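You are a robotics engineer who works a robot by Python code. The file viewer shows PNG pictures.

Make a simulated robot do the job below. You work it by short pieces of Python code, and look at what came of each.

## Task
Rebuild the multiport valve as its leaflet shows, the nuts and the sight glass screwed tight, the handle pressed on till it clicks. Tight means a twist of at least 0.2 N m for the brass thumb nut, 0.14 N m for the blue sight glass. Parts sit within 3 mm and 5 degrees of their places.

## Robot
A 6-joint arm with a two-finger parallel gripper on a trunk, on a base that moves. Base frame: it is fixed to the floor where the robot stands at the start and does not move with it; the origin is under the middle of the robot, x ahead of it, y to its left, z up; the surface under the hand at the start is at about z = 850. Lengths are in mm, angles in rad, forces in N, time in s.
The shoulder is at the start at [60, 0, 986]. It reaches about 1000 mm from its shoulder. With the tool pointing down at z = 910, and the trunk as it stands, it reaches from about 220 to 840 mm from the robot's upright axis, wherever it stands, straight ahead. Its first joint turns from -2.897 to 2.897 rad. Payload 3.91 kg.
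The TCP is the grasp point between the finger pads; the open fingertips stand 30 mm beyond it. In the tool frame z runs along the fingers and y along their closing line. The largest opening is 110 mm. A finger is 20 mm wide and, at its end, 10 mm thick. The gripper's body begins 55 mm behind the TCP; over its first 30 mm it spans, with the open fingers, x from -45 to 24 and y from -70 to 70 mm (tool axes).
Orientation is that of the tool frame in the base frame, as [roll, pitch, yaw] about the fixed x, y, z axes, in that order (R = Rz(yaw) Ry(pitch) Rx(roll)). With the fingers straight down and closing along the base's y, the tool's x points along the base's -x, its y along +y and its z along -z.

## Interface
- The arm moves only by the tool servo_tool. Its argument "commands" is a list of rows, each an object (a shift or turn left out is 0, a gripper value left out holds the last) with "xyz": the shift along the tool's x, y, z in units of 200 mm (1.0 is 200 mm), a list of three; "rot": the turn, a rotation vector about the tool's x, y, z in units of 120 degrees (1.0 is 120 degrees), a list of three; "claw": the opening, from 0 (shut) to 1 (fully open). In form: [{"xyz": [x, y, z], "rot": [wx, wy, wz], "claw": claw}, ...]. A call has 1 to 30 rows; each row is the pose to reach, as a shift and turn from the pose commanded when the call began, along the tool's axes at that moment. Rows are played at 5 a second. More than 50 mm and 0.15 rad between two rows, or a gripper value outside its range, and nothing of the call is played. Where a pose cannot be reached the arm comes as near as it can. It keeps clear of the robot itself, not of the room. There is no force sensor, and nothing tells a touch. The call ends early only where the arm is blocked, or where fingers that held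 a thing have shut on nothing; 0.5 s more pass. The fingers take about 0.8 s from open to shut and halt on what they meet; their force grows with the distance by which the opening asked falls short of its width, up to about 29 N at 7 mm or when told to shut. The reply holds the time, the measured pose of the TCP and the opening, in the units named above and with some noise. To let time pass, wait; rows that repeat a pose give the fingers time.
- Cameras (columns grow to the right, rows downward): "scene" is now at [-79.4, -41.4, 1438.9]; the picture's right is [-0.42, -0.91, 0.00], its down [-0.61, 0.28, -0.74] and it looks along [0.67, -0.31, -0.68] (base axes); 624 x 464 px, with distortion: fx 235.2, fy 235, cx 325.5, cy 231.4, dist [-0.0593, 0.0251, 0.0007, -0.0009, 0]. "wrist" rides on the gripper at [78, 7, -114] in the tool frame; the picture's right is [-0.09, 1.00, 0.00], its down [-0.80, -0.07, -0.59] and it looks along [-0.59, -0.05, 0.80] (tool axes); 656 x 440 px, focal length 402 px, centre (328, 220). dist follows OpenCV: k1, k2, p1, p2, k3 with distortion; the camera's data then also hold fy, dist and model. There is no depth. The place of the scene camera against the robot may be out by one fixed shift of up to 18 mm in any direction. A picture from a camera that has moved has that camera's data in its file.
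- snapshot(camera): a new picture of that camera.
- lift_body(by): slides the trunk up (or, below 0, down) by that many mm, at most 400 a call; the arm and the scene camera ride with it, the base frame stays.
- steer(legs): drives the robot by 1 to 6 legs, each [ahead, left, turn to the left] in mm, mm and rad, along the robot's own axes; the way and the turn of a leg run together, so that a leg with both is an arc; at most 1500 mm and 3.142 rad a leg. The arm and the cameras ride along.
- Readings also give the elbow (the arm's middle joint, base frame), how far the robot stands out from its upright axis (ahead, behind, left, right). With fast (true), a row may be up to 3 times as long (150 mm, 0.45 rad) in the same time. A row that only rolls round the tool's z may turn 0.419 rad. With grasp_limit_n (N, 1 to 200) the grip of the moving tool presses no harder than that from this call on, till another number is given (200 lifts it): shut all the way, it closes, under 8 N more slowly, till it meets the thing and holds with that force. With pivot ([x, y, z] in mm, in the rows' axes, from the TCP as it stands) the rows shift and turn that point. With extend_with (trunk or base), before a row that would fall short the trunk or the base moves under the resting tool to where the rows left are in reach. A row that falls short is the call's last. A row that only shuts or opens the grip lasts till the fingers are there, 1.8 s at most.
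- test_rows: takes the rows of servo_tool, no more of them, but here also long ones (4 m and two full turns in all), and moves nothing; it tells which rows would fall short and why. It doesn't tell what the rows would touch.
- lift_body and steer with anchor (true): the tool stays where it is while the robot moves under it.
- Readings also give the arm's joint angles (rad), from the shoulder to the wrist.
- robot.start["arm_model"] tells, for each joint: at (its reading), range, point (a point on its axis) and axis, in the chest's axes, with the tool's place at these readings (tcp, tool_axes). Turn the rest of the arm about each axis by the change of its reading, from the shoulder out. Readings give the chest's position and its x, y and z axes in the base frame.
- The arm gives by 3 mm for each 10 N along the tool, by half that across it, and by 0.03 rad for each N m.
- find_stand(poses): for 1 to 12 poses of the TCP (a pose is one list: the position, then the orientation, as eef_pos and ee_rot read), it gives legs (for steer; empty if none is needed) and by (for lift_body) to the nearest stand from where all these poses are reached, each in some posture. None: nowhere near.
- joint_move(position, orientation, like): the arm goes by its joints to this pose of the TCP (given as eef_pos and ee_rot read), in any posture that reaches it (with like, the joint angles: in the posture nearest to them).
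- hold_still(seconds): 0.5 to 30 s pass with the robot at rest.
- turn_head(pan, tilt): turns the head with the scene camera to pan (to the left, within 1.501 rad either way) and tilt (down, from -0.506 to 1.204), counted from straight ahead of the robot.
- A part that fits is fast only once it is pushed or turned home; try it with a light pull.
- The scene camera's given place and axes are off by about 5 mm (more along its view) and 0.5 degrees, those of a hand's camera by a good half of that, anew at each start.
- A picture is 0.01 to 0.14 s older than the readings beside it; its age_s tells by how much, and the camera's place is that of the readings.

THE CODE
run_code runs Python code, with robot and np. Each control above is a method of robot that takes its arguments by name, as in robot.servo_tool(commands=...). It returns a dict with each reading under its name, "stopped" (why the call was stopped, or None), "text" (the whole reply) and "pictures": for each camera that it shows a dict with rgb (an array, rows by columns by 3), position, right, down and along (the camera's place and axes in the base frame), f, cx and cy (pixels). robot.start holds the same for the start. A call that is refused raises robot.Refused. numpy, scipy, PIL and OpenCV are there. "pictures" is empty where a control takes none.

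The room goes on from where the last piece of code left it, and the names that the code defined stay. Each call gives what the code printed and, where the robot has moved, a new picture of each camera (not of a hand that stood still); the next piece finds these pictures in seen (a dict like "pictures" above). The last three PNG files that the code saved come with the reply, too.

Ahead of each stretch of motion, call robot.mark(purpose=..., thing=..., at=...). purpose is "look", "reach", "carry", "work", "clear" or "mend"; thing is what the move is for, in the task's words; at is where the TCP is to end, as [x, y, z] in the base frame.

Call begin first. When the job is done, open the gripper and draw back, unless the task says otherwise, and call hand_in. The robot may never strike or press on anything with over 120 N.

Request:
begin()

```text
The code runs in /workdir/runs/start0.
t: 0.0
eef_pos: [443.2, -14.8, 1134.3]
ee_rot: [-3.141, -0.001, 3.141]
gripper_width: 109.9
joint angles: [-0.133, 0.169, 0.0, 1.485, 0.0, 1.487, 0.133]
elbow: [80.7, 3.6, 1419.0]
trunk travel left (down, up): [-401.0, 139.0]
robot x, y, heading: [2.3, -2.4, 0.006]
stands out: [489.0, 280.0, 280.0, 280.0]
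chest position: [0.5, 0.5, 985.4]
chest axes: [[1.0, 0.0, -0.0004], [0.0, 1.0, 0.0], [0.0004, 0.0, 1.0]]
head pan, tilt: [-0.431, 0.742]
at 0 s; pictures: scene, wrist
```

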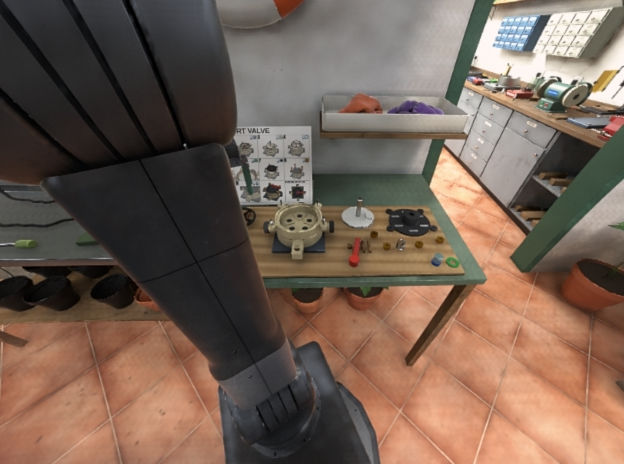

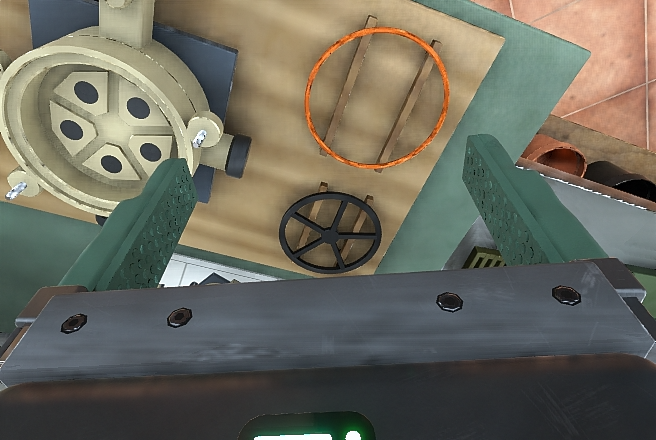

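```python
import json
from PIL import Image
s=robot.start
for k,v in s.items():
    if k!='pictures': print(k, v)
for c,p in s['pictures'].items():
    print(c,{k:v for k,v in p.items() if k!='rgb'})
im=Image.fromarray(s['pictures']['scene']['rgb'])
im.crop((220,110,480,290)).resize((1300,900),Image.LANCZOS).save('a.png')
Image.fromarray(s['pictures']['wrist']['rgb']).resize((1312,880),Image.LANCZOS).save('b.png')
print([m for m in dir(robot) if not m.startswith('_')])
```

```text
stopped None
text t: 0.0
eef_pos: [443.2, -14.8, 1134.3]
ee_rot: [-3.141, -0.001, 3.141]
gripper_width: 109.9
joint angles: [-0.133, 0.169, 0.0, 1.485, 0.0, 1.487, 0.133]
elbow: [80.7, 3.6, 1419.0]
trunk travel left (down, up): [-401.0, 139.0]
robot x, y, heading: [2.3, -2.4, 0.006]
stands out: [489.0, 280.0, 280.0, 280.0]
chest position: [0.5, 0.5, 985.4]
chest axes: [[1.0, 0.0, -0.0004], [0.0, 1.0, 0.0], [0.0004, 0.0, 1.0]]
head pan, tilt: [-0.431, 0.742]
t 0.0
eef_pos [443.2, -14.8, 1134.3]
ee_rot [-3.141, -0.001, 3.141]
gripper_width 109.9
joint angles [-0.133, 0.169, 0.0, 1.485, 0.0, 1.487, 0.133]
elbow [80.7, 3.6, 1419.0]
trunk travel left (down, up) [-401.0, 139.0]
robot x, y, heading [2.3, -2.4, 0.006]
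stands out [489.0, 280.0, 280.0, 280.0]
chest position [0.5, 0.5, 985.4]
chest axes [[1.0, 0.0, -0.0004], [0.0, 1.0, 0.0], [0.0004, 0.0, 1.0]]
head pan, tilt [-0.431, 0.742]
arm_model {'at': [-0.1323, 0.1693, 0.0, 1.48475, -0.00017, 1.48754, 0.1323], 'range': [[-2.86234, 2.86234], [-1.46608, 2.05949], [0.0, 0.0], [0.03491, 2.6529], [-2.86234, 2.86234], [-2.00713, 2.00713], [-3.00197, 3.00197]], 'point': [[59.7, 0.0, -179.9], [59.6, 0.0, 0.1], [81.1, 2.8, 127.3], [82.3, 3.0, 432.4], [192.1, 17.6, 373.1], [442.5, -14.8, 352.8], [442.5, -14.8, 282.8]], 'axis': [[0.0004, 0.0, -1.0], [-0.1319, 0.9913, 0.0], [0.0, 0.0, 0.0], [-0.1319, 0.9913, 0.0], [0.9879, 0.1314, -0.0827], [-0.1319, 0.9913, -0.0001], [0.0005, -0.0001, -1.0]], 'slides': [False, False, False, False, False, False, False], 'tcp': [442.6, -14.8, 147.8], 'tool_axes': [[-1.0, 0.0, -0.0005], [0.0, 1.0, -0.0001], [0.0005, -0.0001, -1.0]]}
scene {'position': array([ -79.4,  -41.4, 1438.9]), 'right': array([-4.183e-01, -9.083e-01,  2.000e-04]), 'down': array([-0.6145,  0.2828, -0.7365]), 'along': array([ 0.6689, -0.3082, -0.6765]), 'f': 235.2, 'cx': 325.5, 'cy': 231.4, 'fy': 235.0, 'dist': array([-0.0593,  0.0251,  0.0007, -0.0009,  0.    ]), 'model': 'radial', 'age_s': 0.05}
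wrist {'position': array([ 365.9,   -9. , 1247.7]), 'right': array([ 8.87e-02,  9.96e-01, -1.00e-04]), 'down': array([ 0.8009, -0.0713,  0.5945]), 'along': array([ 0.5922, -0.0528, -0.8041]), 'f': 401.5, 'cx': 328.0, 'cy': 220.0, 'age_s': 0.037}
['Refused', 'start']
at 0 s; pictures: a.png, b.png
```

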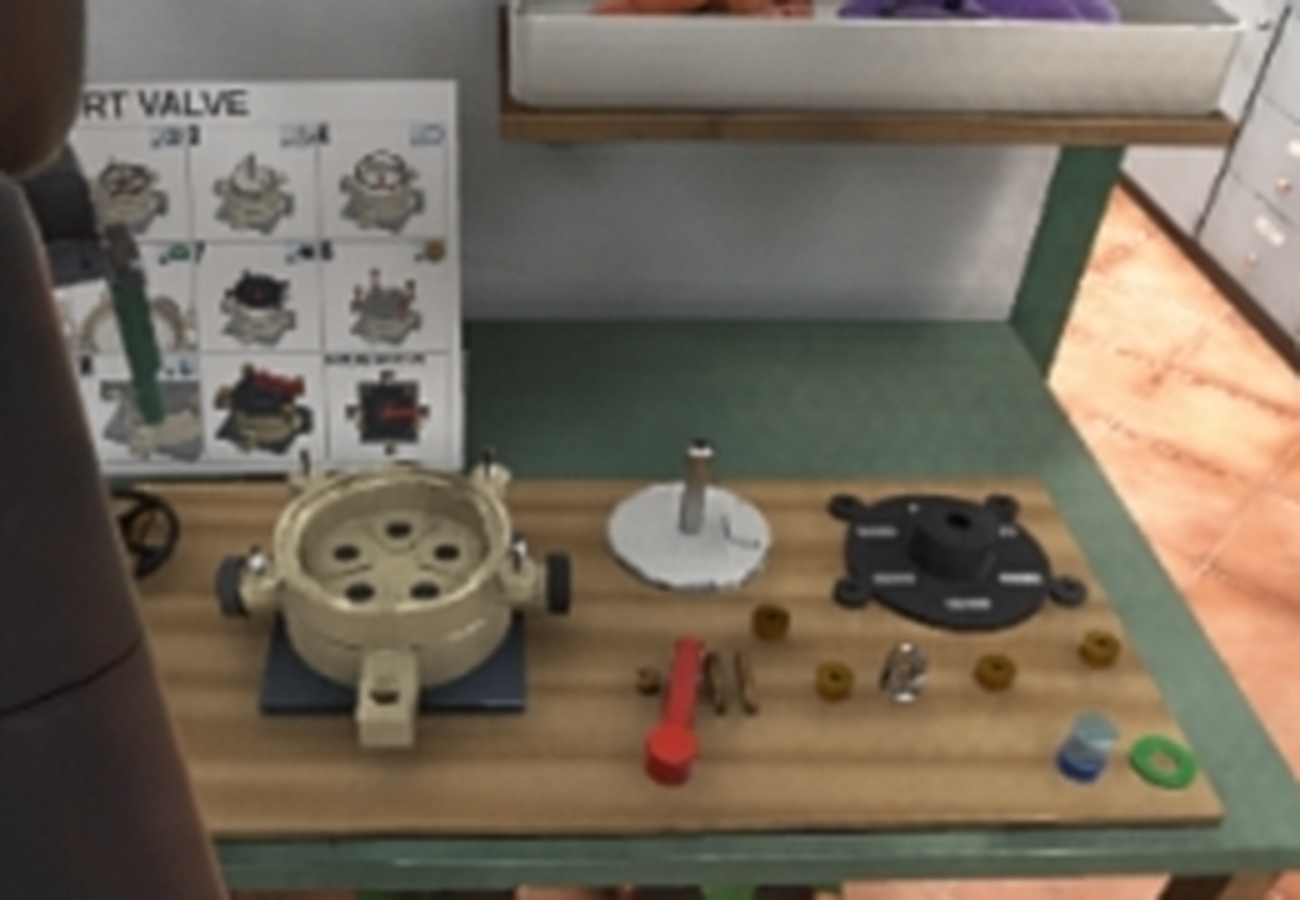

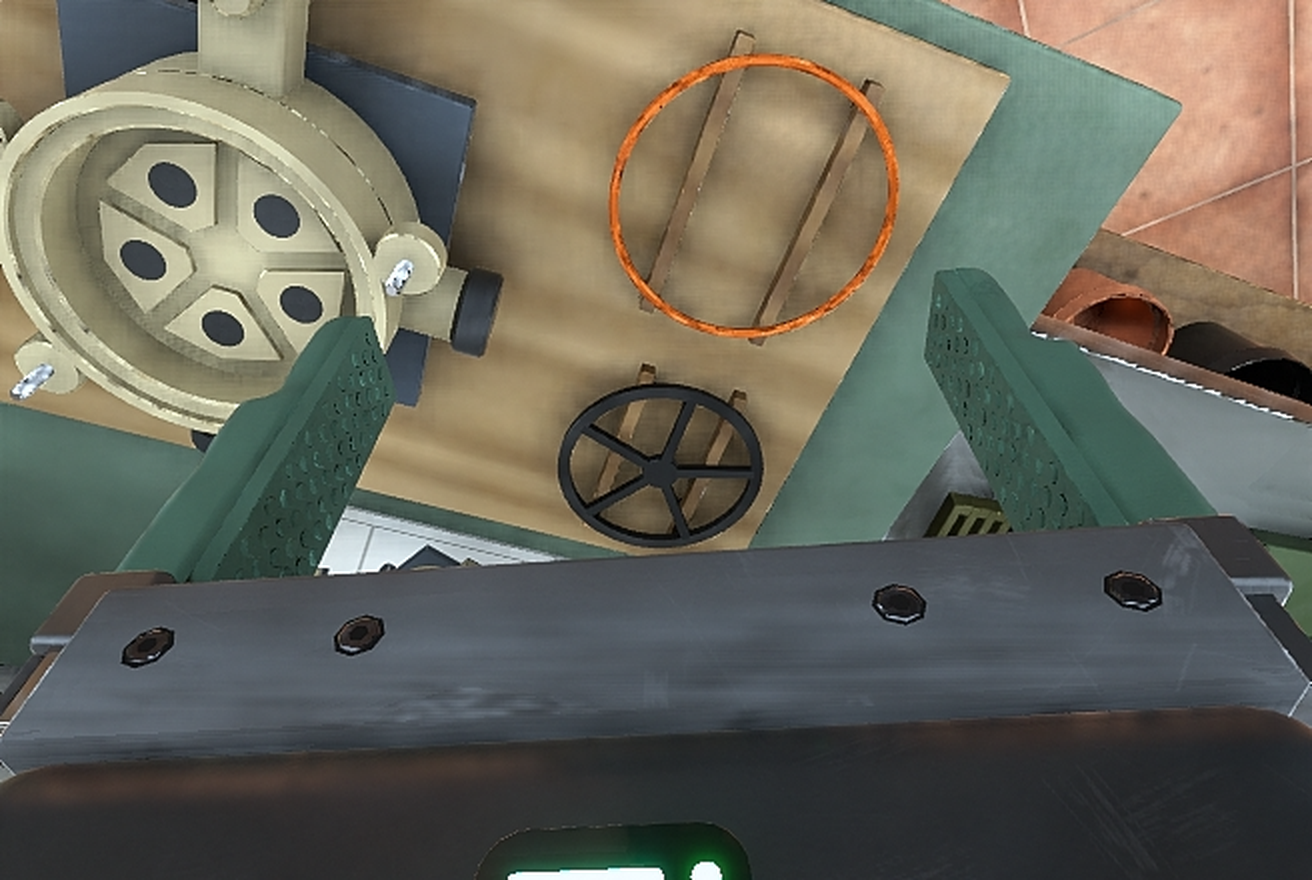

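```python
import cv2, os
from scipy.spatial.transform import Rotation as Rot, Slerp
np.set_printoptions(precision=3, suppress=True, linewidth=160)
def Kof(p): return np.array([[p['f'],0,p['cx']],[0,p.get('fy',p['f']),p['cy']],[0,0,1.]])
def Rcam(p):
    M=np.array([p['right'],p['down'],p['along']],float).T
    U,_,Vt=np.linalg.svd(M); return U@Vt
def ray(p,u,v):
    if 'dist' in p:
        xy=cv2.undistortPoints(np.array([[[u,v]]],float),Kof(p),np.array(p['dist'],float))[0,0]
    else: xy=np.array([(u-p['cx'])/p['f'],(v-p['cy'])/p['f']])
    d=Rcam(p)@np.array([xy[0],xy[1],1]); return d/np.linalg.norm(d)
def onz(p,u,v,z):
    d=ray(p,u,v); o=np.array(p['position'],float); return o+d*(z-o[2])/d[2]
def proj(p,P):
    P=np.atleast_2d(np.array(P,float)); Q=(P-np.array(p['position']))@Rcam(p)
    uv,_=cv2.projectPoints(Q.reshape(-1,1,3),np.zeros(3),np.zeros(3),Kof(p),np.array(p.get('dist',np.zeros(5)),float))
    return uv.reshape(-1,2)
def tri(obs):
    A=np.zeros((3,3));b=np.zeros(3)
    for p,u,v in obs:
        d=ray(p,u,v);M=np.eye(3)-np.outer(d,d);A+=M;b+=M@np.array(p['position'])
    X=np.linalg.solve(A,b)
    return X,[ (proj(p,X)[0]-[u,v]).round(1).tolist() for p,u,v in obs]
S0=s['pictures']['scene'];W0=s['pictures']['wrist']
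def sc(x,y): return (220+x/5-0.4,110+y/5-0.4)
for n,(x,y) in dict(leafBR=(463,470),leafBL=(110,474),matFR=(1222,818),matBR=(1047,482),baseFL=(263,710),baseFR=(525,710),rotor=(690,540),lid=(950,560),handle=(670,765),n1=(770,625),n2=(833,685),n3=(995,675),n4=(1098,652),spring=(903,685),glass=(1082,765),washer=(1163,762)).items():
    print(n,onz(S0,*sc(x,y),850))
for n,(x,y) in dict(baseFL=(476,100),matFL=(1008,76),oring=(755,195),spider=(660,470),leafB=(345,506),leafB2=(570,558)).items():
    print(n,onz(W0,x/2,y/2,850))
print(tri([(S0,*sc(263,703)),(W0,238,50)]))
print(tri([(S0,*sc(257,553)),(W0,196,144)]))
print(tri([(S0,*sc(305,452)),(W0,196,144)]))
print(tri([(S0,*sc(490,450)),(W0,9,196)]))
```

```text
leafBR [ 685.495 -331.517  850.   ]
leafBL [807.486 -55.977 850.   ]
matFR [ 143.056 -625.483  850.   ]
matBR [ 464.142 -777.013  850.   ]
baseFL [ 486.436 -103.031  850.   ]
baseFR [ 412.281 -264.617  850.   ]
rotor [ 523.224 -459.072  850.   ]
lid [ 416.963 -632.398  850.   ]
handle [ 329.038 -329.873  850.   ]
n1 [ 413.644 -462.328  850.   ]
n2 [ 343.87 -468.6   850.  ]
n3 [ 303.483 -578.878  850.   ]
n4 [ 289.801 -663.436  850.   ]
spring [ 323.209 -513.199  850.   ]
glass [ 214.482 -575.366  850.   ]
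washer [ 193.257 -626.596  850.   ]
baseFL [ 453.731 -101.627  850.   ]
matFL [465.178 145.149 850.   ]
oring [510.675  28.024 850.   ]
spider [682.555 -34.691 850.   ]
leafB [ 694.327 -243.053  850.   ]
leafB2 [ 754.532 -103.31   850.   ]
(array([444.088, -95.069, 898.161]), [[-1.2, 0.8], [-5.3, 1.8]])
(array([ 486.682, -118.204,  980.993]), [[-0.6, 0.6], [-2.9, 1.6]])
(array([ 466.184, -125.373, 1044.344]), [[-9.3, 7.0], [-55.6, 19.4]])
(array([ 522.731, -286.827,  978.921]), [[-0.7, 1.9], [-7.0, 6.2]])
at 0 s; pictures: none, as the robot has not moved
```

```python
import pickle,time
def Rof(e): return Rot.from_euler('xyz',e).as_matrix()
def eul(R): return Rot.from_matrix(R).as_euler('xyz')
RD=np.diag([-1.,1,-1])
def Rz(a): return Rot.from_euler('z',a).as_matrix()
def Ry(a): return Rot.from_euler('y',a).as_matrix()
def Rx(a): return Rot.from_euler('x',a).as_matrix()
def down(yaw,pitch=0,roll=0): return Rz(yaw)@Ry(-pitch)@Rx(roll)@RD
rs=[robot.snapshot(camera='wrist') for i in range(6)]
for r in rs: print(r['t'],r['eef_pos'],r['ee_rot'],r['gripper_width'],r['pictures']['wrist']['position'],r['pictures']['wrist']['along'])
print(rs[0].keys())
class St: pass
st=St(); st.p=np.mean([r['eef_pos'] for r in rs],0); st.R=Rot.from_euler('xyz',[r['ee_rot'] for r in rs]).mean().as_matrix(); st.w=110.
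PICS={}
def snap(name,cam='wrist',n=4):
    rs=[robot.snapshot(camera=cam) for i in range(n)]
    ps=[r['pictures'][cam] for r in rs]
    p=dict(ps[0]); p['rgb']=np.mean([q['rgb'] for q in ps],0).round().astype(np.uint8)
    for k in ('position','right','down','along'): p[k]=np.mean([q[k] for q in ps],0)
    if 'eef_pos' in rs[0]:
        p['tcp']=np.mean([r['eef_pos'] for r in rs],0); p['R']=Rot.from_euler('xyz',[r['ee_rot'] for r in rs]).mean().as_matrix(); p['w']=np.mean([r['gripper_width'] for r in rs])
    PICS[name]=p; pickle.dump(p,open(f'pic_{name}.pkl','wb')); return p
W0=snap('W0',n=6); S0=snap('S0','scene',n=8)
```

```text
Traceback (most recent call last):
  File "code3", line 11, in <module>
    for r in rs: print(r['t'],r['eef_pos'],r['ee_rot'],r['gripper_width'],r['pictures']['wrist']['position'],r['pictures']['wrist']['along'])
                       ~^^^^^
KeyError: 't'
at 0 s; pictures: none, as the robot has not moved
```

```python
print({k:v for k,v in rs[0].items() if k!='pictures'})
for r in rs: print({k:v for k,v in r['pictures']['wrist'].items() if k!='rgb'})
print(np.std([r['pictures']['wrist']['rgb'] for r in rs],0).mean())
r=robot.test_rows(commands=[{'xyz':[0,0,0.05]}]); print(r)
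```

```text
{'stopped': None, 'text': 'taken', 'taken': ''}
{'position': array([ 365.9,   -9. , 1247.7]), 'right': array([ 0.089,  0.996, -0.   ]), 'down': array([ 0.801, -0.071,  0.595]), 'along': array([ 0.592, -0.053, -0.804]), 'f': 401.5, 'cx': 328.0, 'cy': 220.0, 'age_s': 0.037}
{'position': array([ 365.9,   -9. , 1247.7]), 'right': array([ 0.089,  0.996, -0.   ]), 'down': array([ 0.801, -0.071,  0.595]), 'along': array([ 0.592, -0.053, -0.804]), 'f': 401.5, 'cx': 328.0, 'cy': 220.0, 'age_s': 0.037}
{'position': array([ 365.9,   -9. , 1247.7]), 'right': array([ 0.089,  0.996, -0.   ]), 'down': array([ 0.801, -0.071,  0.595]), 'along': array([ 0.592, -0.053, -0.804]), 'f': 401.5, 'cx': 328.0, 'cy': 220.0, 'age_s': 0.037}
{'position': array([ 365.9,   -9. , 1247.7]), 'right': array([ 0.089,  0.996, -0.   ]), 'down': array([ 0.801, -0.071,  0.595]), 'along': array([ 0.592, -0.053, -0.804]), 'f': 401.5, 'cx': 328.0, 'cy': 220.0, 'age_s': 0.037}
{'position': array([ 365.9,   -9. , 1247.7]), 'right': array([ 0.089,  0.996, -0.   ]), 'down': array([ 0.801, -0.071,  0.595]), 'along': array([ 0.592, -0.053, -0.804]), 'f': 401.5, 'cx': 328.0, 'cy': 220.0, 'age_s': 0.037}
{'position': array([ 365.9,   -9. , 1247.7]), 'right': array([ 0.089,  0.996, -0.   ]), 'down': array([ 0.801, -0.071,  0.595]), 'along': array([ 0.592, -0.053, -0.804]), 'f': 401.5, 'cx': 328.0, 'cy': 220.0, 'age_s': 0.037}
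2.9626319580079166
{'stopped': None, 'text': 'every row is in reach', 'every row is in reach': '', 'pictures': {}}
at 0 s; pictures: scene, wrist
```

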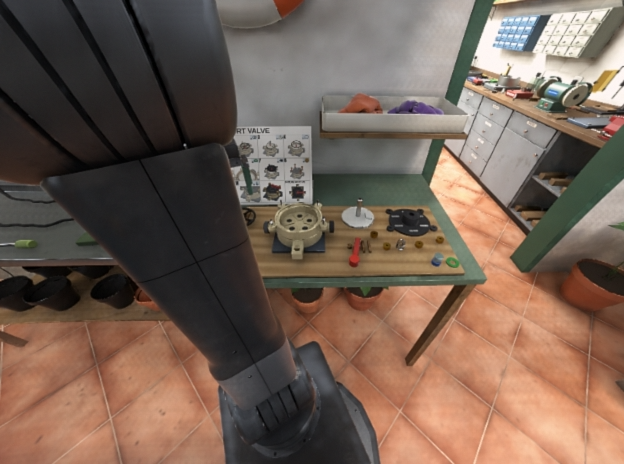

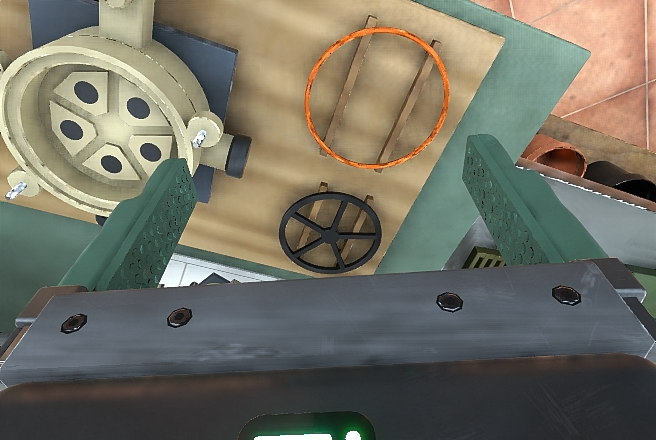

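```python
class St: pass
st=St(); st.p=np.array(s['eef_pos'],float); st.R=RD.copy(); st.w=110.; st.last=s
PICS={}; LOG=[]
def snap(name,cam='wrist',n=4):
    ps=[robot.snapshot(camera=cam)['pictures'][cam] for i in range(n)]
    p=dict(ps[0]); p['rgb']=np.mean([q['rgb'] for q in ps],0).round().astype(np.uint8)
    p['tcp']=np.array(st.last['eef_pos']); p['R']=Rof(st.last['ee_rot']); p['w']=st.last['gripper_width']; p['cp']=st.p.copy(); p['cR']=st.R.copy()
    PICS[name]=p; pickle.dump(p,open(f'pic_{name}.pkl','wb')); return p
W0=snap('W0',n=6); S0=snap('S0','scene',n=8)
def row(p,R,w=None,p0=None,R0=None):
    p0=st.p if p0 is None else p0; R0=st.R if R0 is None else R0
    d={'xyz':(R0.T@(np.array(p)-p0)/200).tolist(),'rot':(Rot.from_matrix(R0.T@R).as_rotvec()/np.radians(120)).tolist()}
    if w is not None: d['claw']=float(np.clip(w/110,0,1))
    return d
def report(r):
    e=np.array(r['eef_pos'])-st.p; a=Rot.from_matrix(Rof(r['ee_rot'])@st.R.T).as_rotvec()
    print('t',r['t'],'pos',r['eef_pos'],'err',e.round(1),'rerr',a.round(3),'w',r['gripper_width'],'q',r['joint angles'],'STOP '+str(r['stopped']) if r['stopped'] else '')
def play(poses,quiet=False,**kw):
    # poses: list of (p,R,w)
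    for i in range(0,len(poses),30):
        ch=poses[i:i+30]
        r=robot.servo_tool(commands=[row(*q) for q in ch],**kw)
        st.last=r
        st.p=np.array(ch[-1][0],float); st.R=ch[-1][1].copy()
        ws=[q[2] for q in ch if q[2] is not None]
        if ws: st.w=ws[-1]
        LOG.append((st.p.copy(),st.R.copy(),{k:v for k,v in r.items() if k!='pictures'},{c:{k:v for k,v in p.items() if k!='rgb'} for c,p in r['pictures'].items()}))
        if not quiet or r['stopped']: report(r)
        if r['stopped']:
            print(r['text']); st.p=np.array(r['eef_pos'],float); st.R=Rof(r['ee_rot']); raise RuntimeError('stopped: '+str(r['stopped']))
    return r
def path(wps,v=40,wv=0.13,blend=25,w=None,wspan=(0,0.8),vend=None):
    # wps: list of (p,R); smooth path from the commanded pose, rounded corners, eased ends
    P=[st.p]+[np.array(q[0],float) for q in wps]; Rs=[st.R]
    for q in wps: Rs.append(Rs[-1] if q[1] is None else q[1])
    vs=[q[2] if len(q)>2 else v for q in wps]
    T=[0]
    for i in range(len(wps)):
        T.append(T[-1]+max(np.linalg.norm(P[i+1]-P[i])/vs[i],Rot.from_matrix(Rs[i].T@Rs[i+1]).magnitude()/wv,0.05))
    T=np.array(T); sl=Slerp(T,Rot.from_matrix(Rs)); P=np.array(P)
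    lin=lambda t: np.array([np.interp(t,T,P[:,k]) for k in range(3)])
    def pos(t):
        for i in range(1,len(T)-1):
            la=np.linalg.norm(P[i]-P[i-1]); lb=np.linalg.norm(P[i+1]-P[i])
            ta=(T[i]-T[i-1])*min(0.45,blend/max(la,1e-6)); tb=(T[i+1]-T[i])*min(0.45,blend/max(lb,1e-6))
            if T[i]-ta<t<T[i]+tb:
                u=0.5*(t-T[i]+ta)/ta if t<T[i] else 0.5+0.5*(t-T[i])/tb
                return (1-u)**2*lin(T[i]-ta)+2*u*(1-u)*P[i]+u*u*lin(T[i]+tb)
        return lin(t)
    L=T[-1]; acc=min(1.5,L); n=max(1,int(np.ceil(L+acc)))
    def prof(x):
        tt=L+acc; x=x*tt
        if x<acc: return x*x/(2*acc)
        if x>tt-acc: return L-(tt-x)**2/(2*acc)
        return x-acc/2
    out=[]
    for k in range(1,n+1):
        t=min(L,max(0,prof(k/n))); ww=None
        if w is not None:
            f=np.clip((k/n-wspan[0])/(wspan[1]-wspan[0]),0,1)
            ww=st.w+(w-st.w)*f if f>0 else None
        out.append((pos(t),sl(t).as_matrix(),ww))
    return out
def go(wps,v=40,wv=0.13,blend=25,w=None,wspan=(0,0.01),**kw): return play(path(wps,v,wv,blend,w,wspan),**kw)
def test(wps): print(robot.test_rows(commands=[row(q[0],q[1]) for q in wps])['text'])
def mark(pu,th,at): robot.mark(purpose=pu,thing=th,at=[float(x) for x in at])
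def crop(p,box,k,fn,flip=False):
    im=Image.fromarray(p['rgb']).crop(box); im=im.resize((int(im.width*k),int(im.height*k)),Image.BICUBIC)
    if flip: im=im.rotate(180)
    im.save(fn)
CAM=np.array([78,7,-114.])
Rl=down(-0.40,np.radians(41)); pl=np.array([420,-30,1240.])-Rl@CAM
print(pl); test([(pl,Rl)])
```

```text
[ 540.381  -88.496 1205.136]
every row is in reach
at 0 s; pictures: scene, wrist
```

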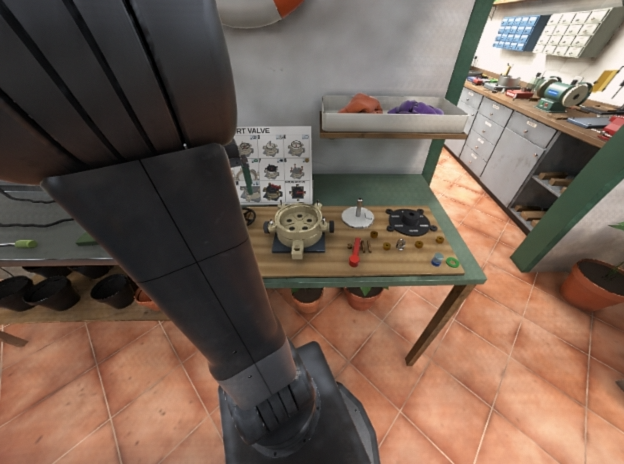

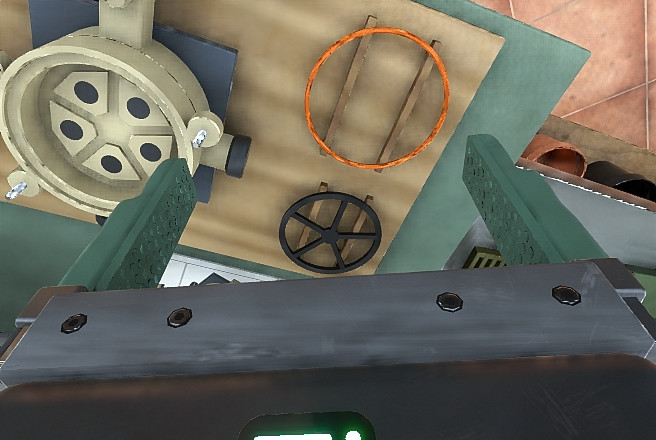

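```python
RC=RD.T@Rcam(W0)   # camera axes in tool frame
def vcam(p,R): 
    M=R@RC; return dict(position=np.array(p)+R@CAM,right=M[:,0],down=M[:,1],along=M[:,2],f=401.5,cx=328,cy=220)
n=np.array([np.cos(-.42),np.sin(-.42),0]); l=np.array([-n[1],n[0],0])
BR=onz(S0,*sc(463,470),850)
d=ray(S0,*sc(456,80)); o=S0['position']; TR=o+d*((BR-o)@l)/(d@l)
print(BR,TR)
Wd=4*(463-330)/(463-110)*301+15; print(Wd)
C=[BR,TR,TR+l*Wd,BR+l*Wd]
for cp,yaw,pit in [((420,-30,1240),-.40,41),((440,0,1150),-.42,45),((450,0,1160),-.36,42)]:
    Rl=down(yaw,np.radians(pit)); pl=np.array(cp)-Rl@CAM
    print(pl,proj(vcam(pl,Rl),C).round().tolist())
```

```text
[ 685.495 -331.517  850.   ] [ 821.038 -392.046 1124.299]
468.63172804532576
[ 540.381  -88.496 1205.136] [[173.0, -40.0], [215.0, 227.0], [575.0, 203.0], [603.0, -79.0]]
[ 561.111  -61.751 1124.544] [[134.0, -4.0], [195.0, 269.0], [569.0, 244.0], [608.0, -53.0]]
[ 573.175  -53.843 1127.474] [[107.0, 1.0], [161.0, 283.0], [540.0, 260.0], [570.0, -25.0]]
at 0 s; pictures: none, as the robot has not moved
```

```python
Rl=down(-.37,np.radians(35),0); pl=np.array([480,-20,1230])-Rl@CAM
print(pl,proj(vcam(pl,Rl),C).round().tolist())
mark('look','leaflet',pl)
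r=go([(pl,Rl)])
L1=snap('L1',n=8); S1=snap('S1','scene',n=6)
crop(L1,(100,0,656,290),2.6,'a.png',True)
```

```text
[ 598.001  -73.277 1181.356] [[125.0, -17.0], [163.0, 270.0], [560.0, 248.0], [573.0, -44.0]]
t 1.9 pos [598.9, -71.6, 1179.9] err [ 0.9  1.7 -1.5] rerr [-0.    -0.002  0.003] w 109.9 q [-0.075, 0.278, 0.0, 1.393, -0.312, 0.932, 0.562]
at 2 s; pictures: scene, wrist, a.png
```

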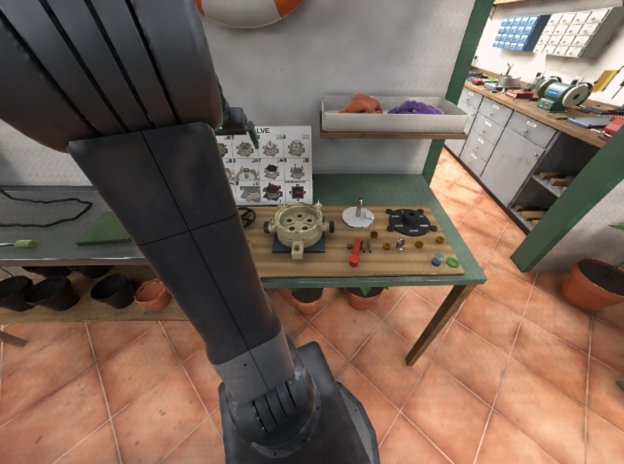

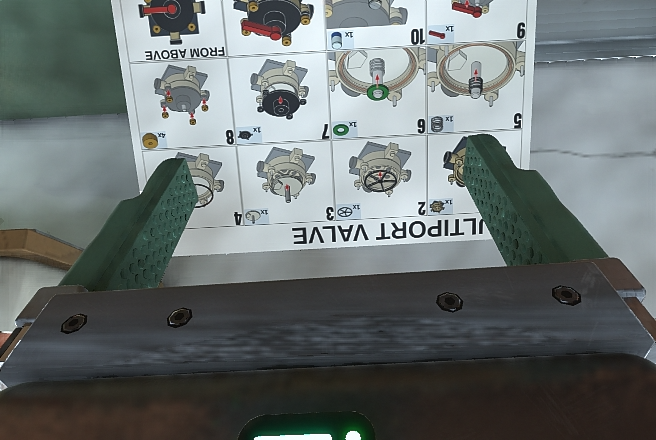

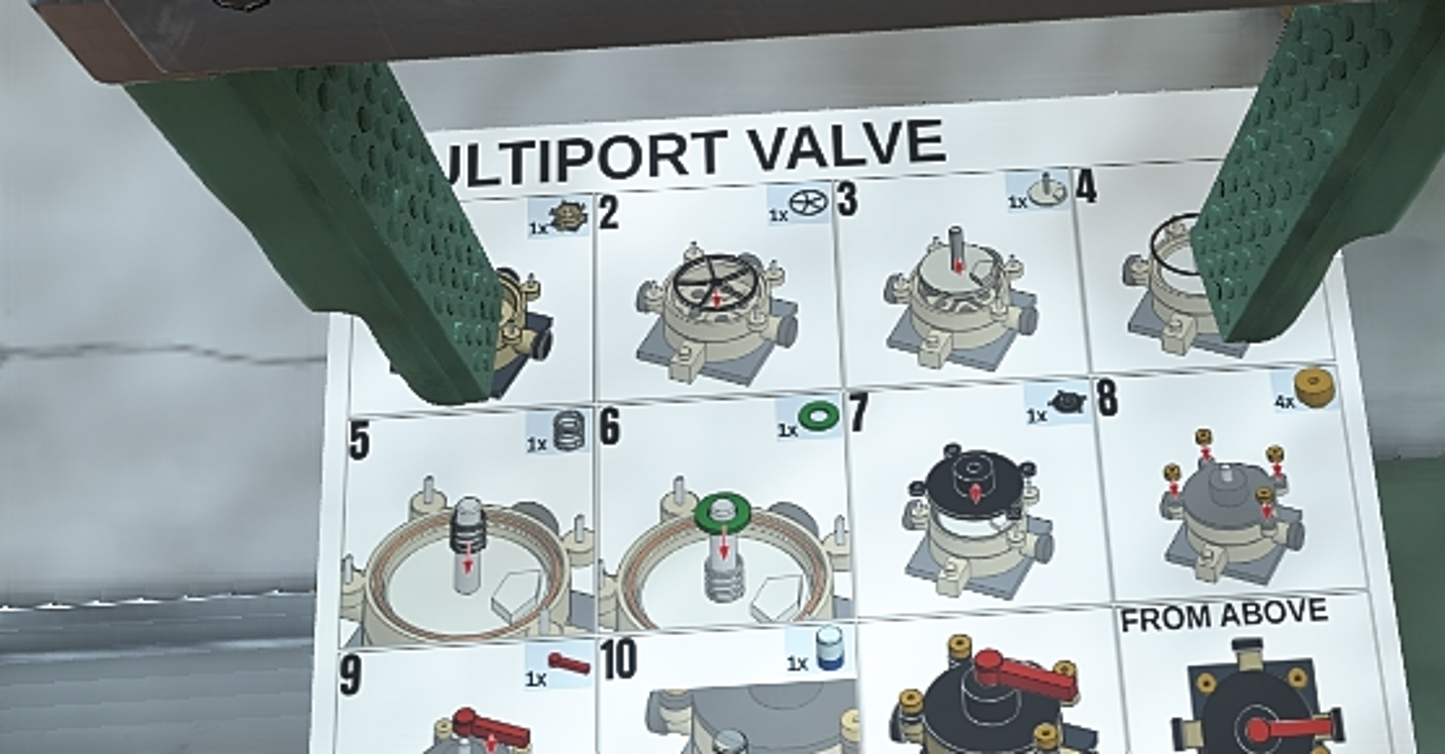

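```python
crop(L1,(230,140,430,230),7,'a.png',True)
crop(L1,(325,40,535,140),7,'b.png',True)
crop(L1,(125,0,335,150),6,'c.png',True)
X=[tri([(L1,u,v),(S1,a,b)]) for (u,v,a,b) in [(138,151,310,157),(130,63,311,180)]]
print(X)
for cp,yaw,pit in [((520,-110,1160),-.40,24),((540,-120,1140),-.40,25)]:
    Rl=down(yaw,np.radians(pit)); pl=np.array(cp)-Rl@CAM
    print(pl,proj(vcam(pl,Rl),[BR,BR+l*400,X[1][0],X[1][0]+l*400,X[0][0]]).round().tolist())
```

```text
[(array([ 740.057, -350.211, 1024.635]), [[-0.4, 7.9], [-0.3, 2.1]]), (array([ 706.384, -335.516,  943.435]), [[-1.7, 7.9], [-0.7, 1.9]])]
[ 625.613 -162.253 1087.581] [[185.0, 64.0], [633.0, 30.0], [184.0, 159.0], [671.0, 126.0], [187.0, 265.0]]
[ 646.761 -172.738 1069.645] [[171.0, 50.0], [662.0, 12.0], [170.0, 155.0], [706.0, 118.0], [174.0, 271.0]]
at 2 s; pictures: a.png, b.png, c.png
```

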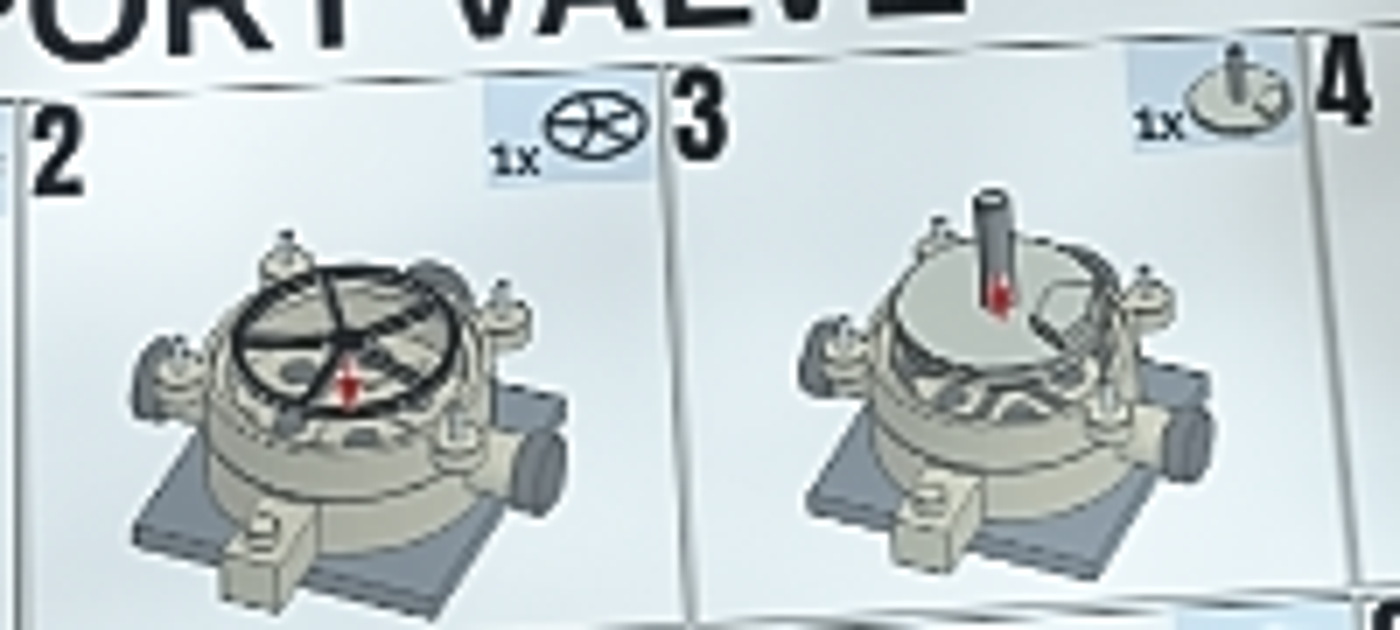

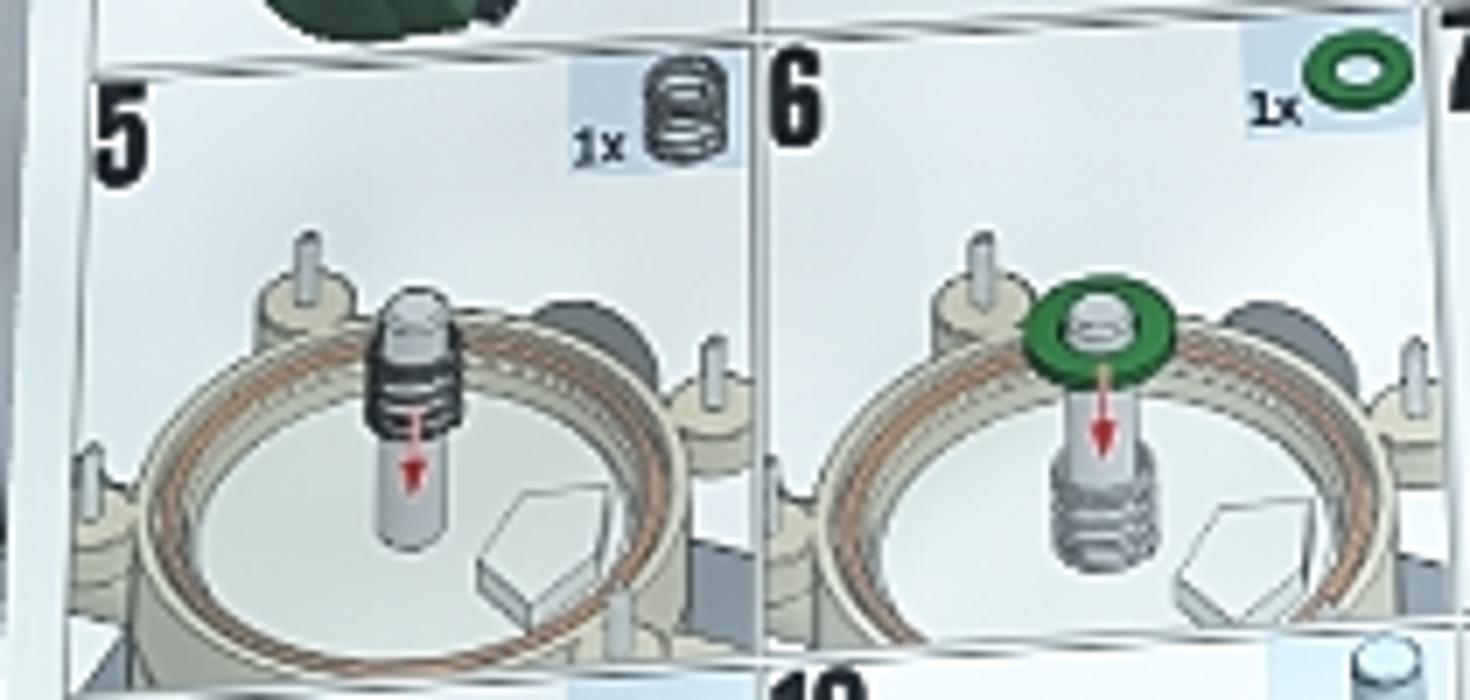

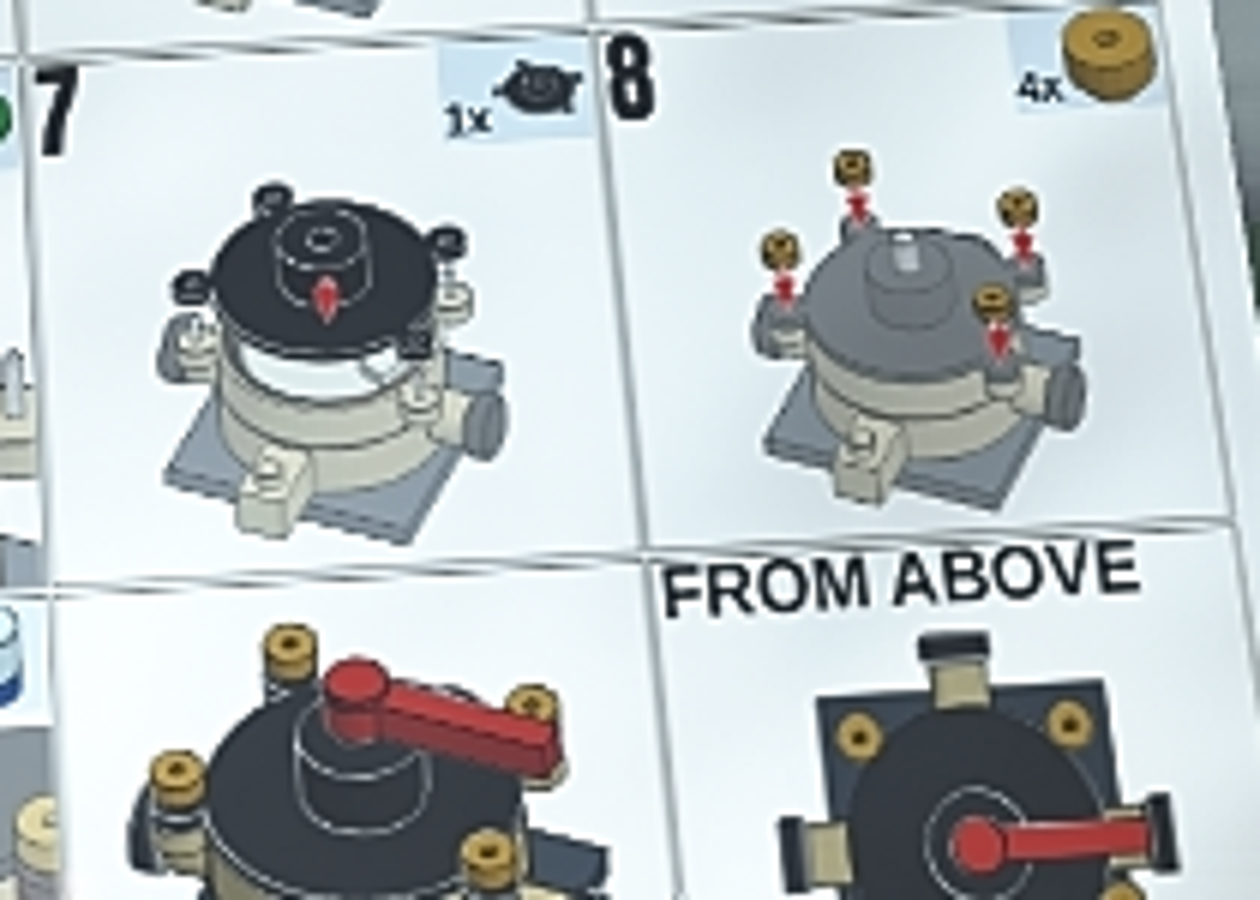

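```python
Rl=down(-.38,np.radians(19)); pl=np.array([505,-55,1170])-Rl@CAM
print(pl,proj(vcam(pl,Rl),[BR,BR+l*400,X[1][0],X[1][0]+l*400,X[0][0]]).round().tolist())
mark('look','leaflet',pl)
r=go([(pl,Rl)])
L2=snap('L2',n=8); S2=snap('S2','scene',n=6)
crop(L2,(100,0,600,230),3,'a.png',True)
```

```text
[ 605.36  -102.623 1087.605] [[158.0, 125.0], [550.0, 104.0], [150.0, 210.0], [580.0, 189.0], [147.0, 307.0]]
t 3.6 pos [607.6, -103.4, 1085.6] err [ 2.2 -0.8 -2. ] rerr [-0.001 -0.002  0.002] w 109.9 q [0.028, 0.447, 0.0, 1.333, -0.131, 1.047, 0.396]
at 4 s; pictures: scene, wrist, a.png
```

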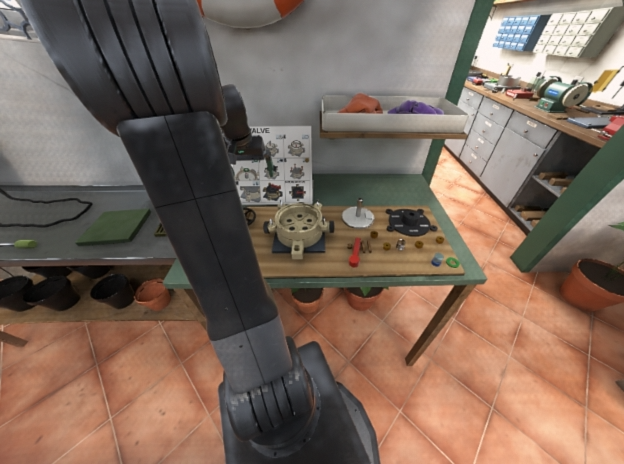

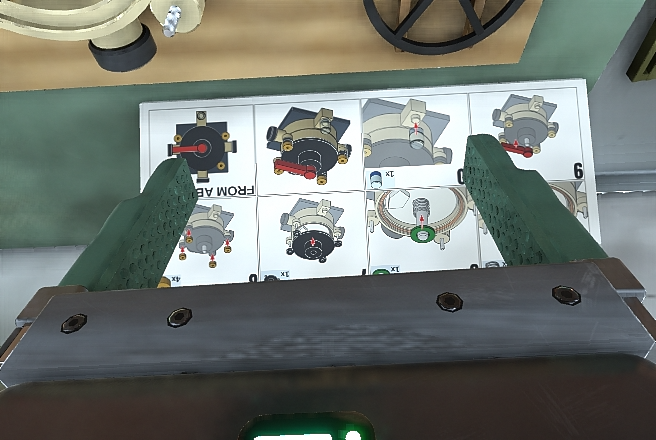

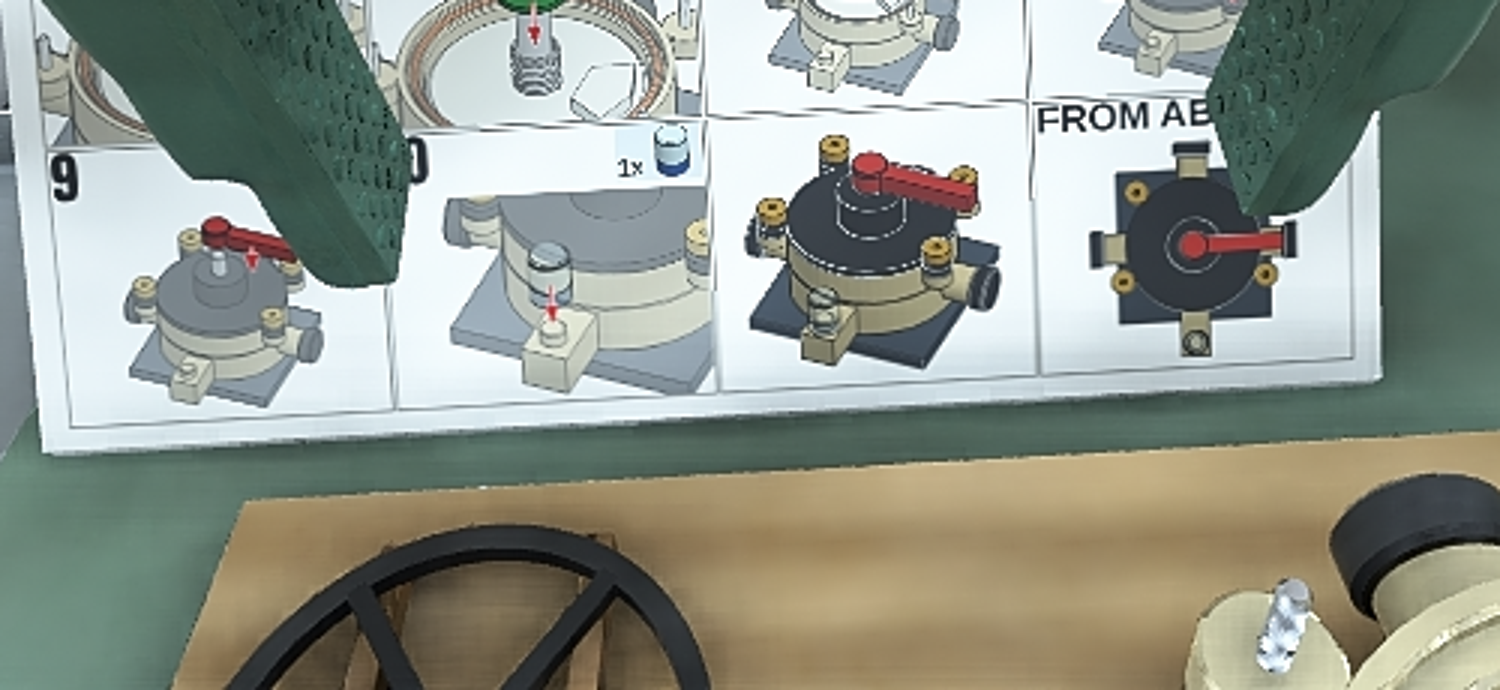

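```python
crop(L2,(150,95,365,195),7,'a.png',True)
crop(L2,(355,85,585,250),6,'b.png',True)
crop(W0,(0,0,260,230),5,'c.png')
for nme in ['W0','L1','L2']:
    p=PICS[nme]; print(nme,p['R'].T@(p['position']-p['tcp']), p['cR'].T@(p['position']-p['cp']), Rot.from_matrix(p['R'].T@Rcam(p)).as_rotvec(),Rot.from_matrix(p['cR'].T@Rcam(p)).as_rotvec())
print(st.last['text'])
```

```text
W0 [  77.417    5.687 -113.326] [  77.3    5.8 -113.4] [-0.483 -0.527  1.597] [-0.482 -0.527  1.598]
L1 [  77.789    6.884 -114.498] [  78.692    8.393 -113.019] [-0.478 -0.526  1.599] [-0.482 -0.526  1.597]
L2 [  79.956    5.238 -114.333] [  78.654    5.143 -111.475] [-0.482 -0.527  1.594] [-0.485 -0.528  1.592]
t: 3.6
eef_pos: [607.6, -103.4, 1085.6]
ee_rot: [-3.141, 0.334, 2.764]
gripper_width: 109.9
joint angles: [0.028, 0.447, 0.0, 1.333, -0.131, 1.047, 0.396]
elbow: [200.8, -2.2, 1397.2]
joints allow a turn about the tool's z of: [2.618, -3.316]
trunk travel left (down, up): [-401.0, 139.0]
robot x, y, heading: [2.3, -2.4, 0.006]
stands out: [648.0, 280.0, 280.0, 280.0]
chest position: [1.4, -0.6, 986.0]
chest axes: [[1.0, 0.0, -0.001], [0.0, 1.0, 0.0002], [0.001, -0.0002, 1.0]]
head pan, tilt: [-0.431, 0.742]
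at 4 s; pictures: a.png, b.png, c.png
```

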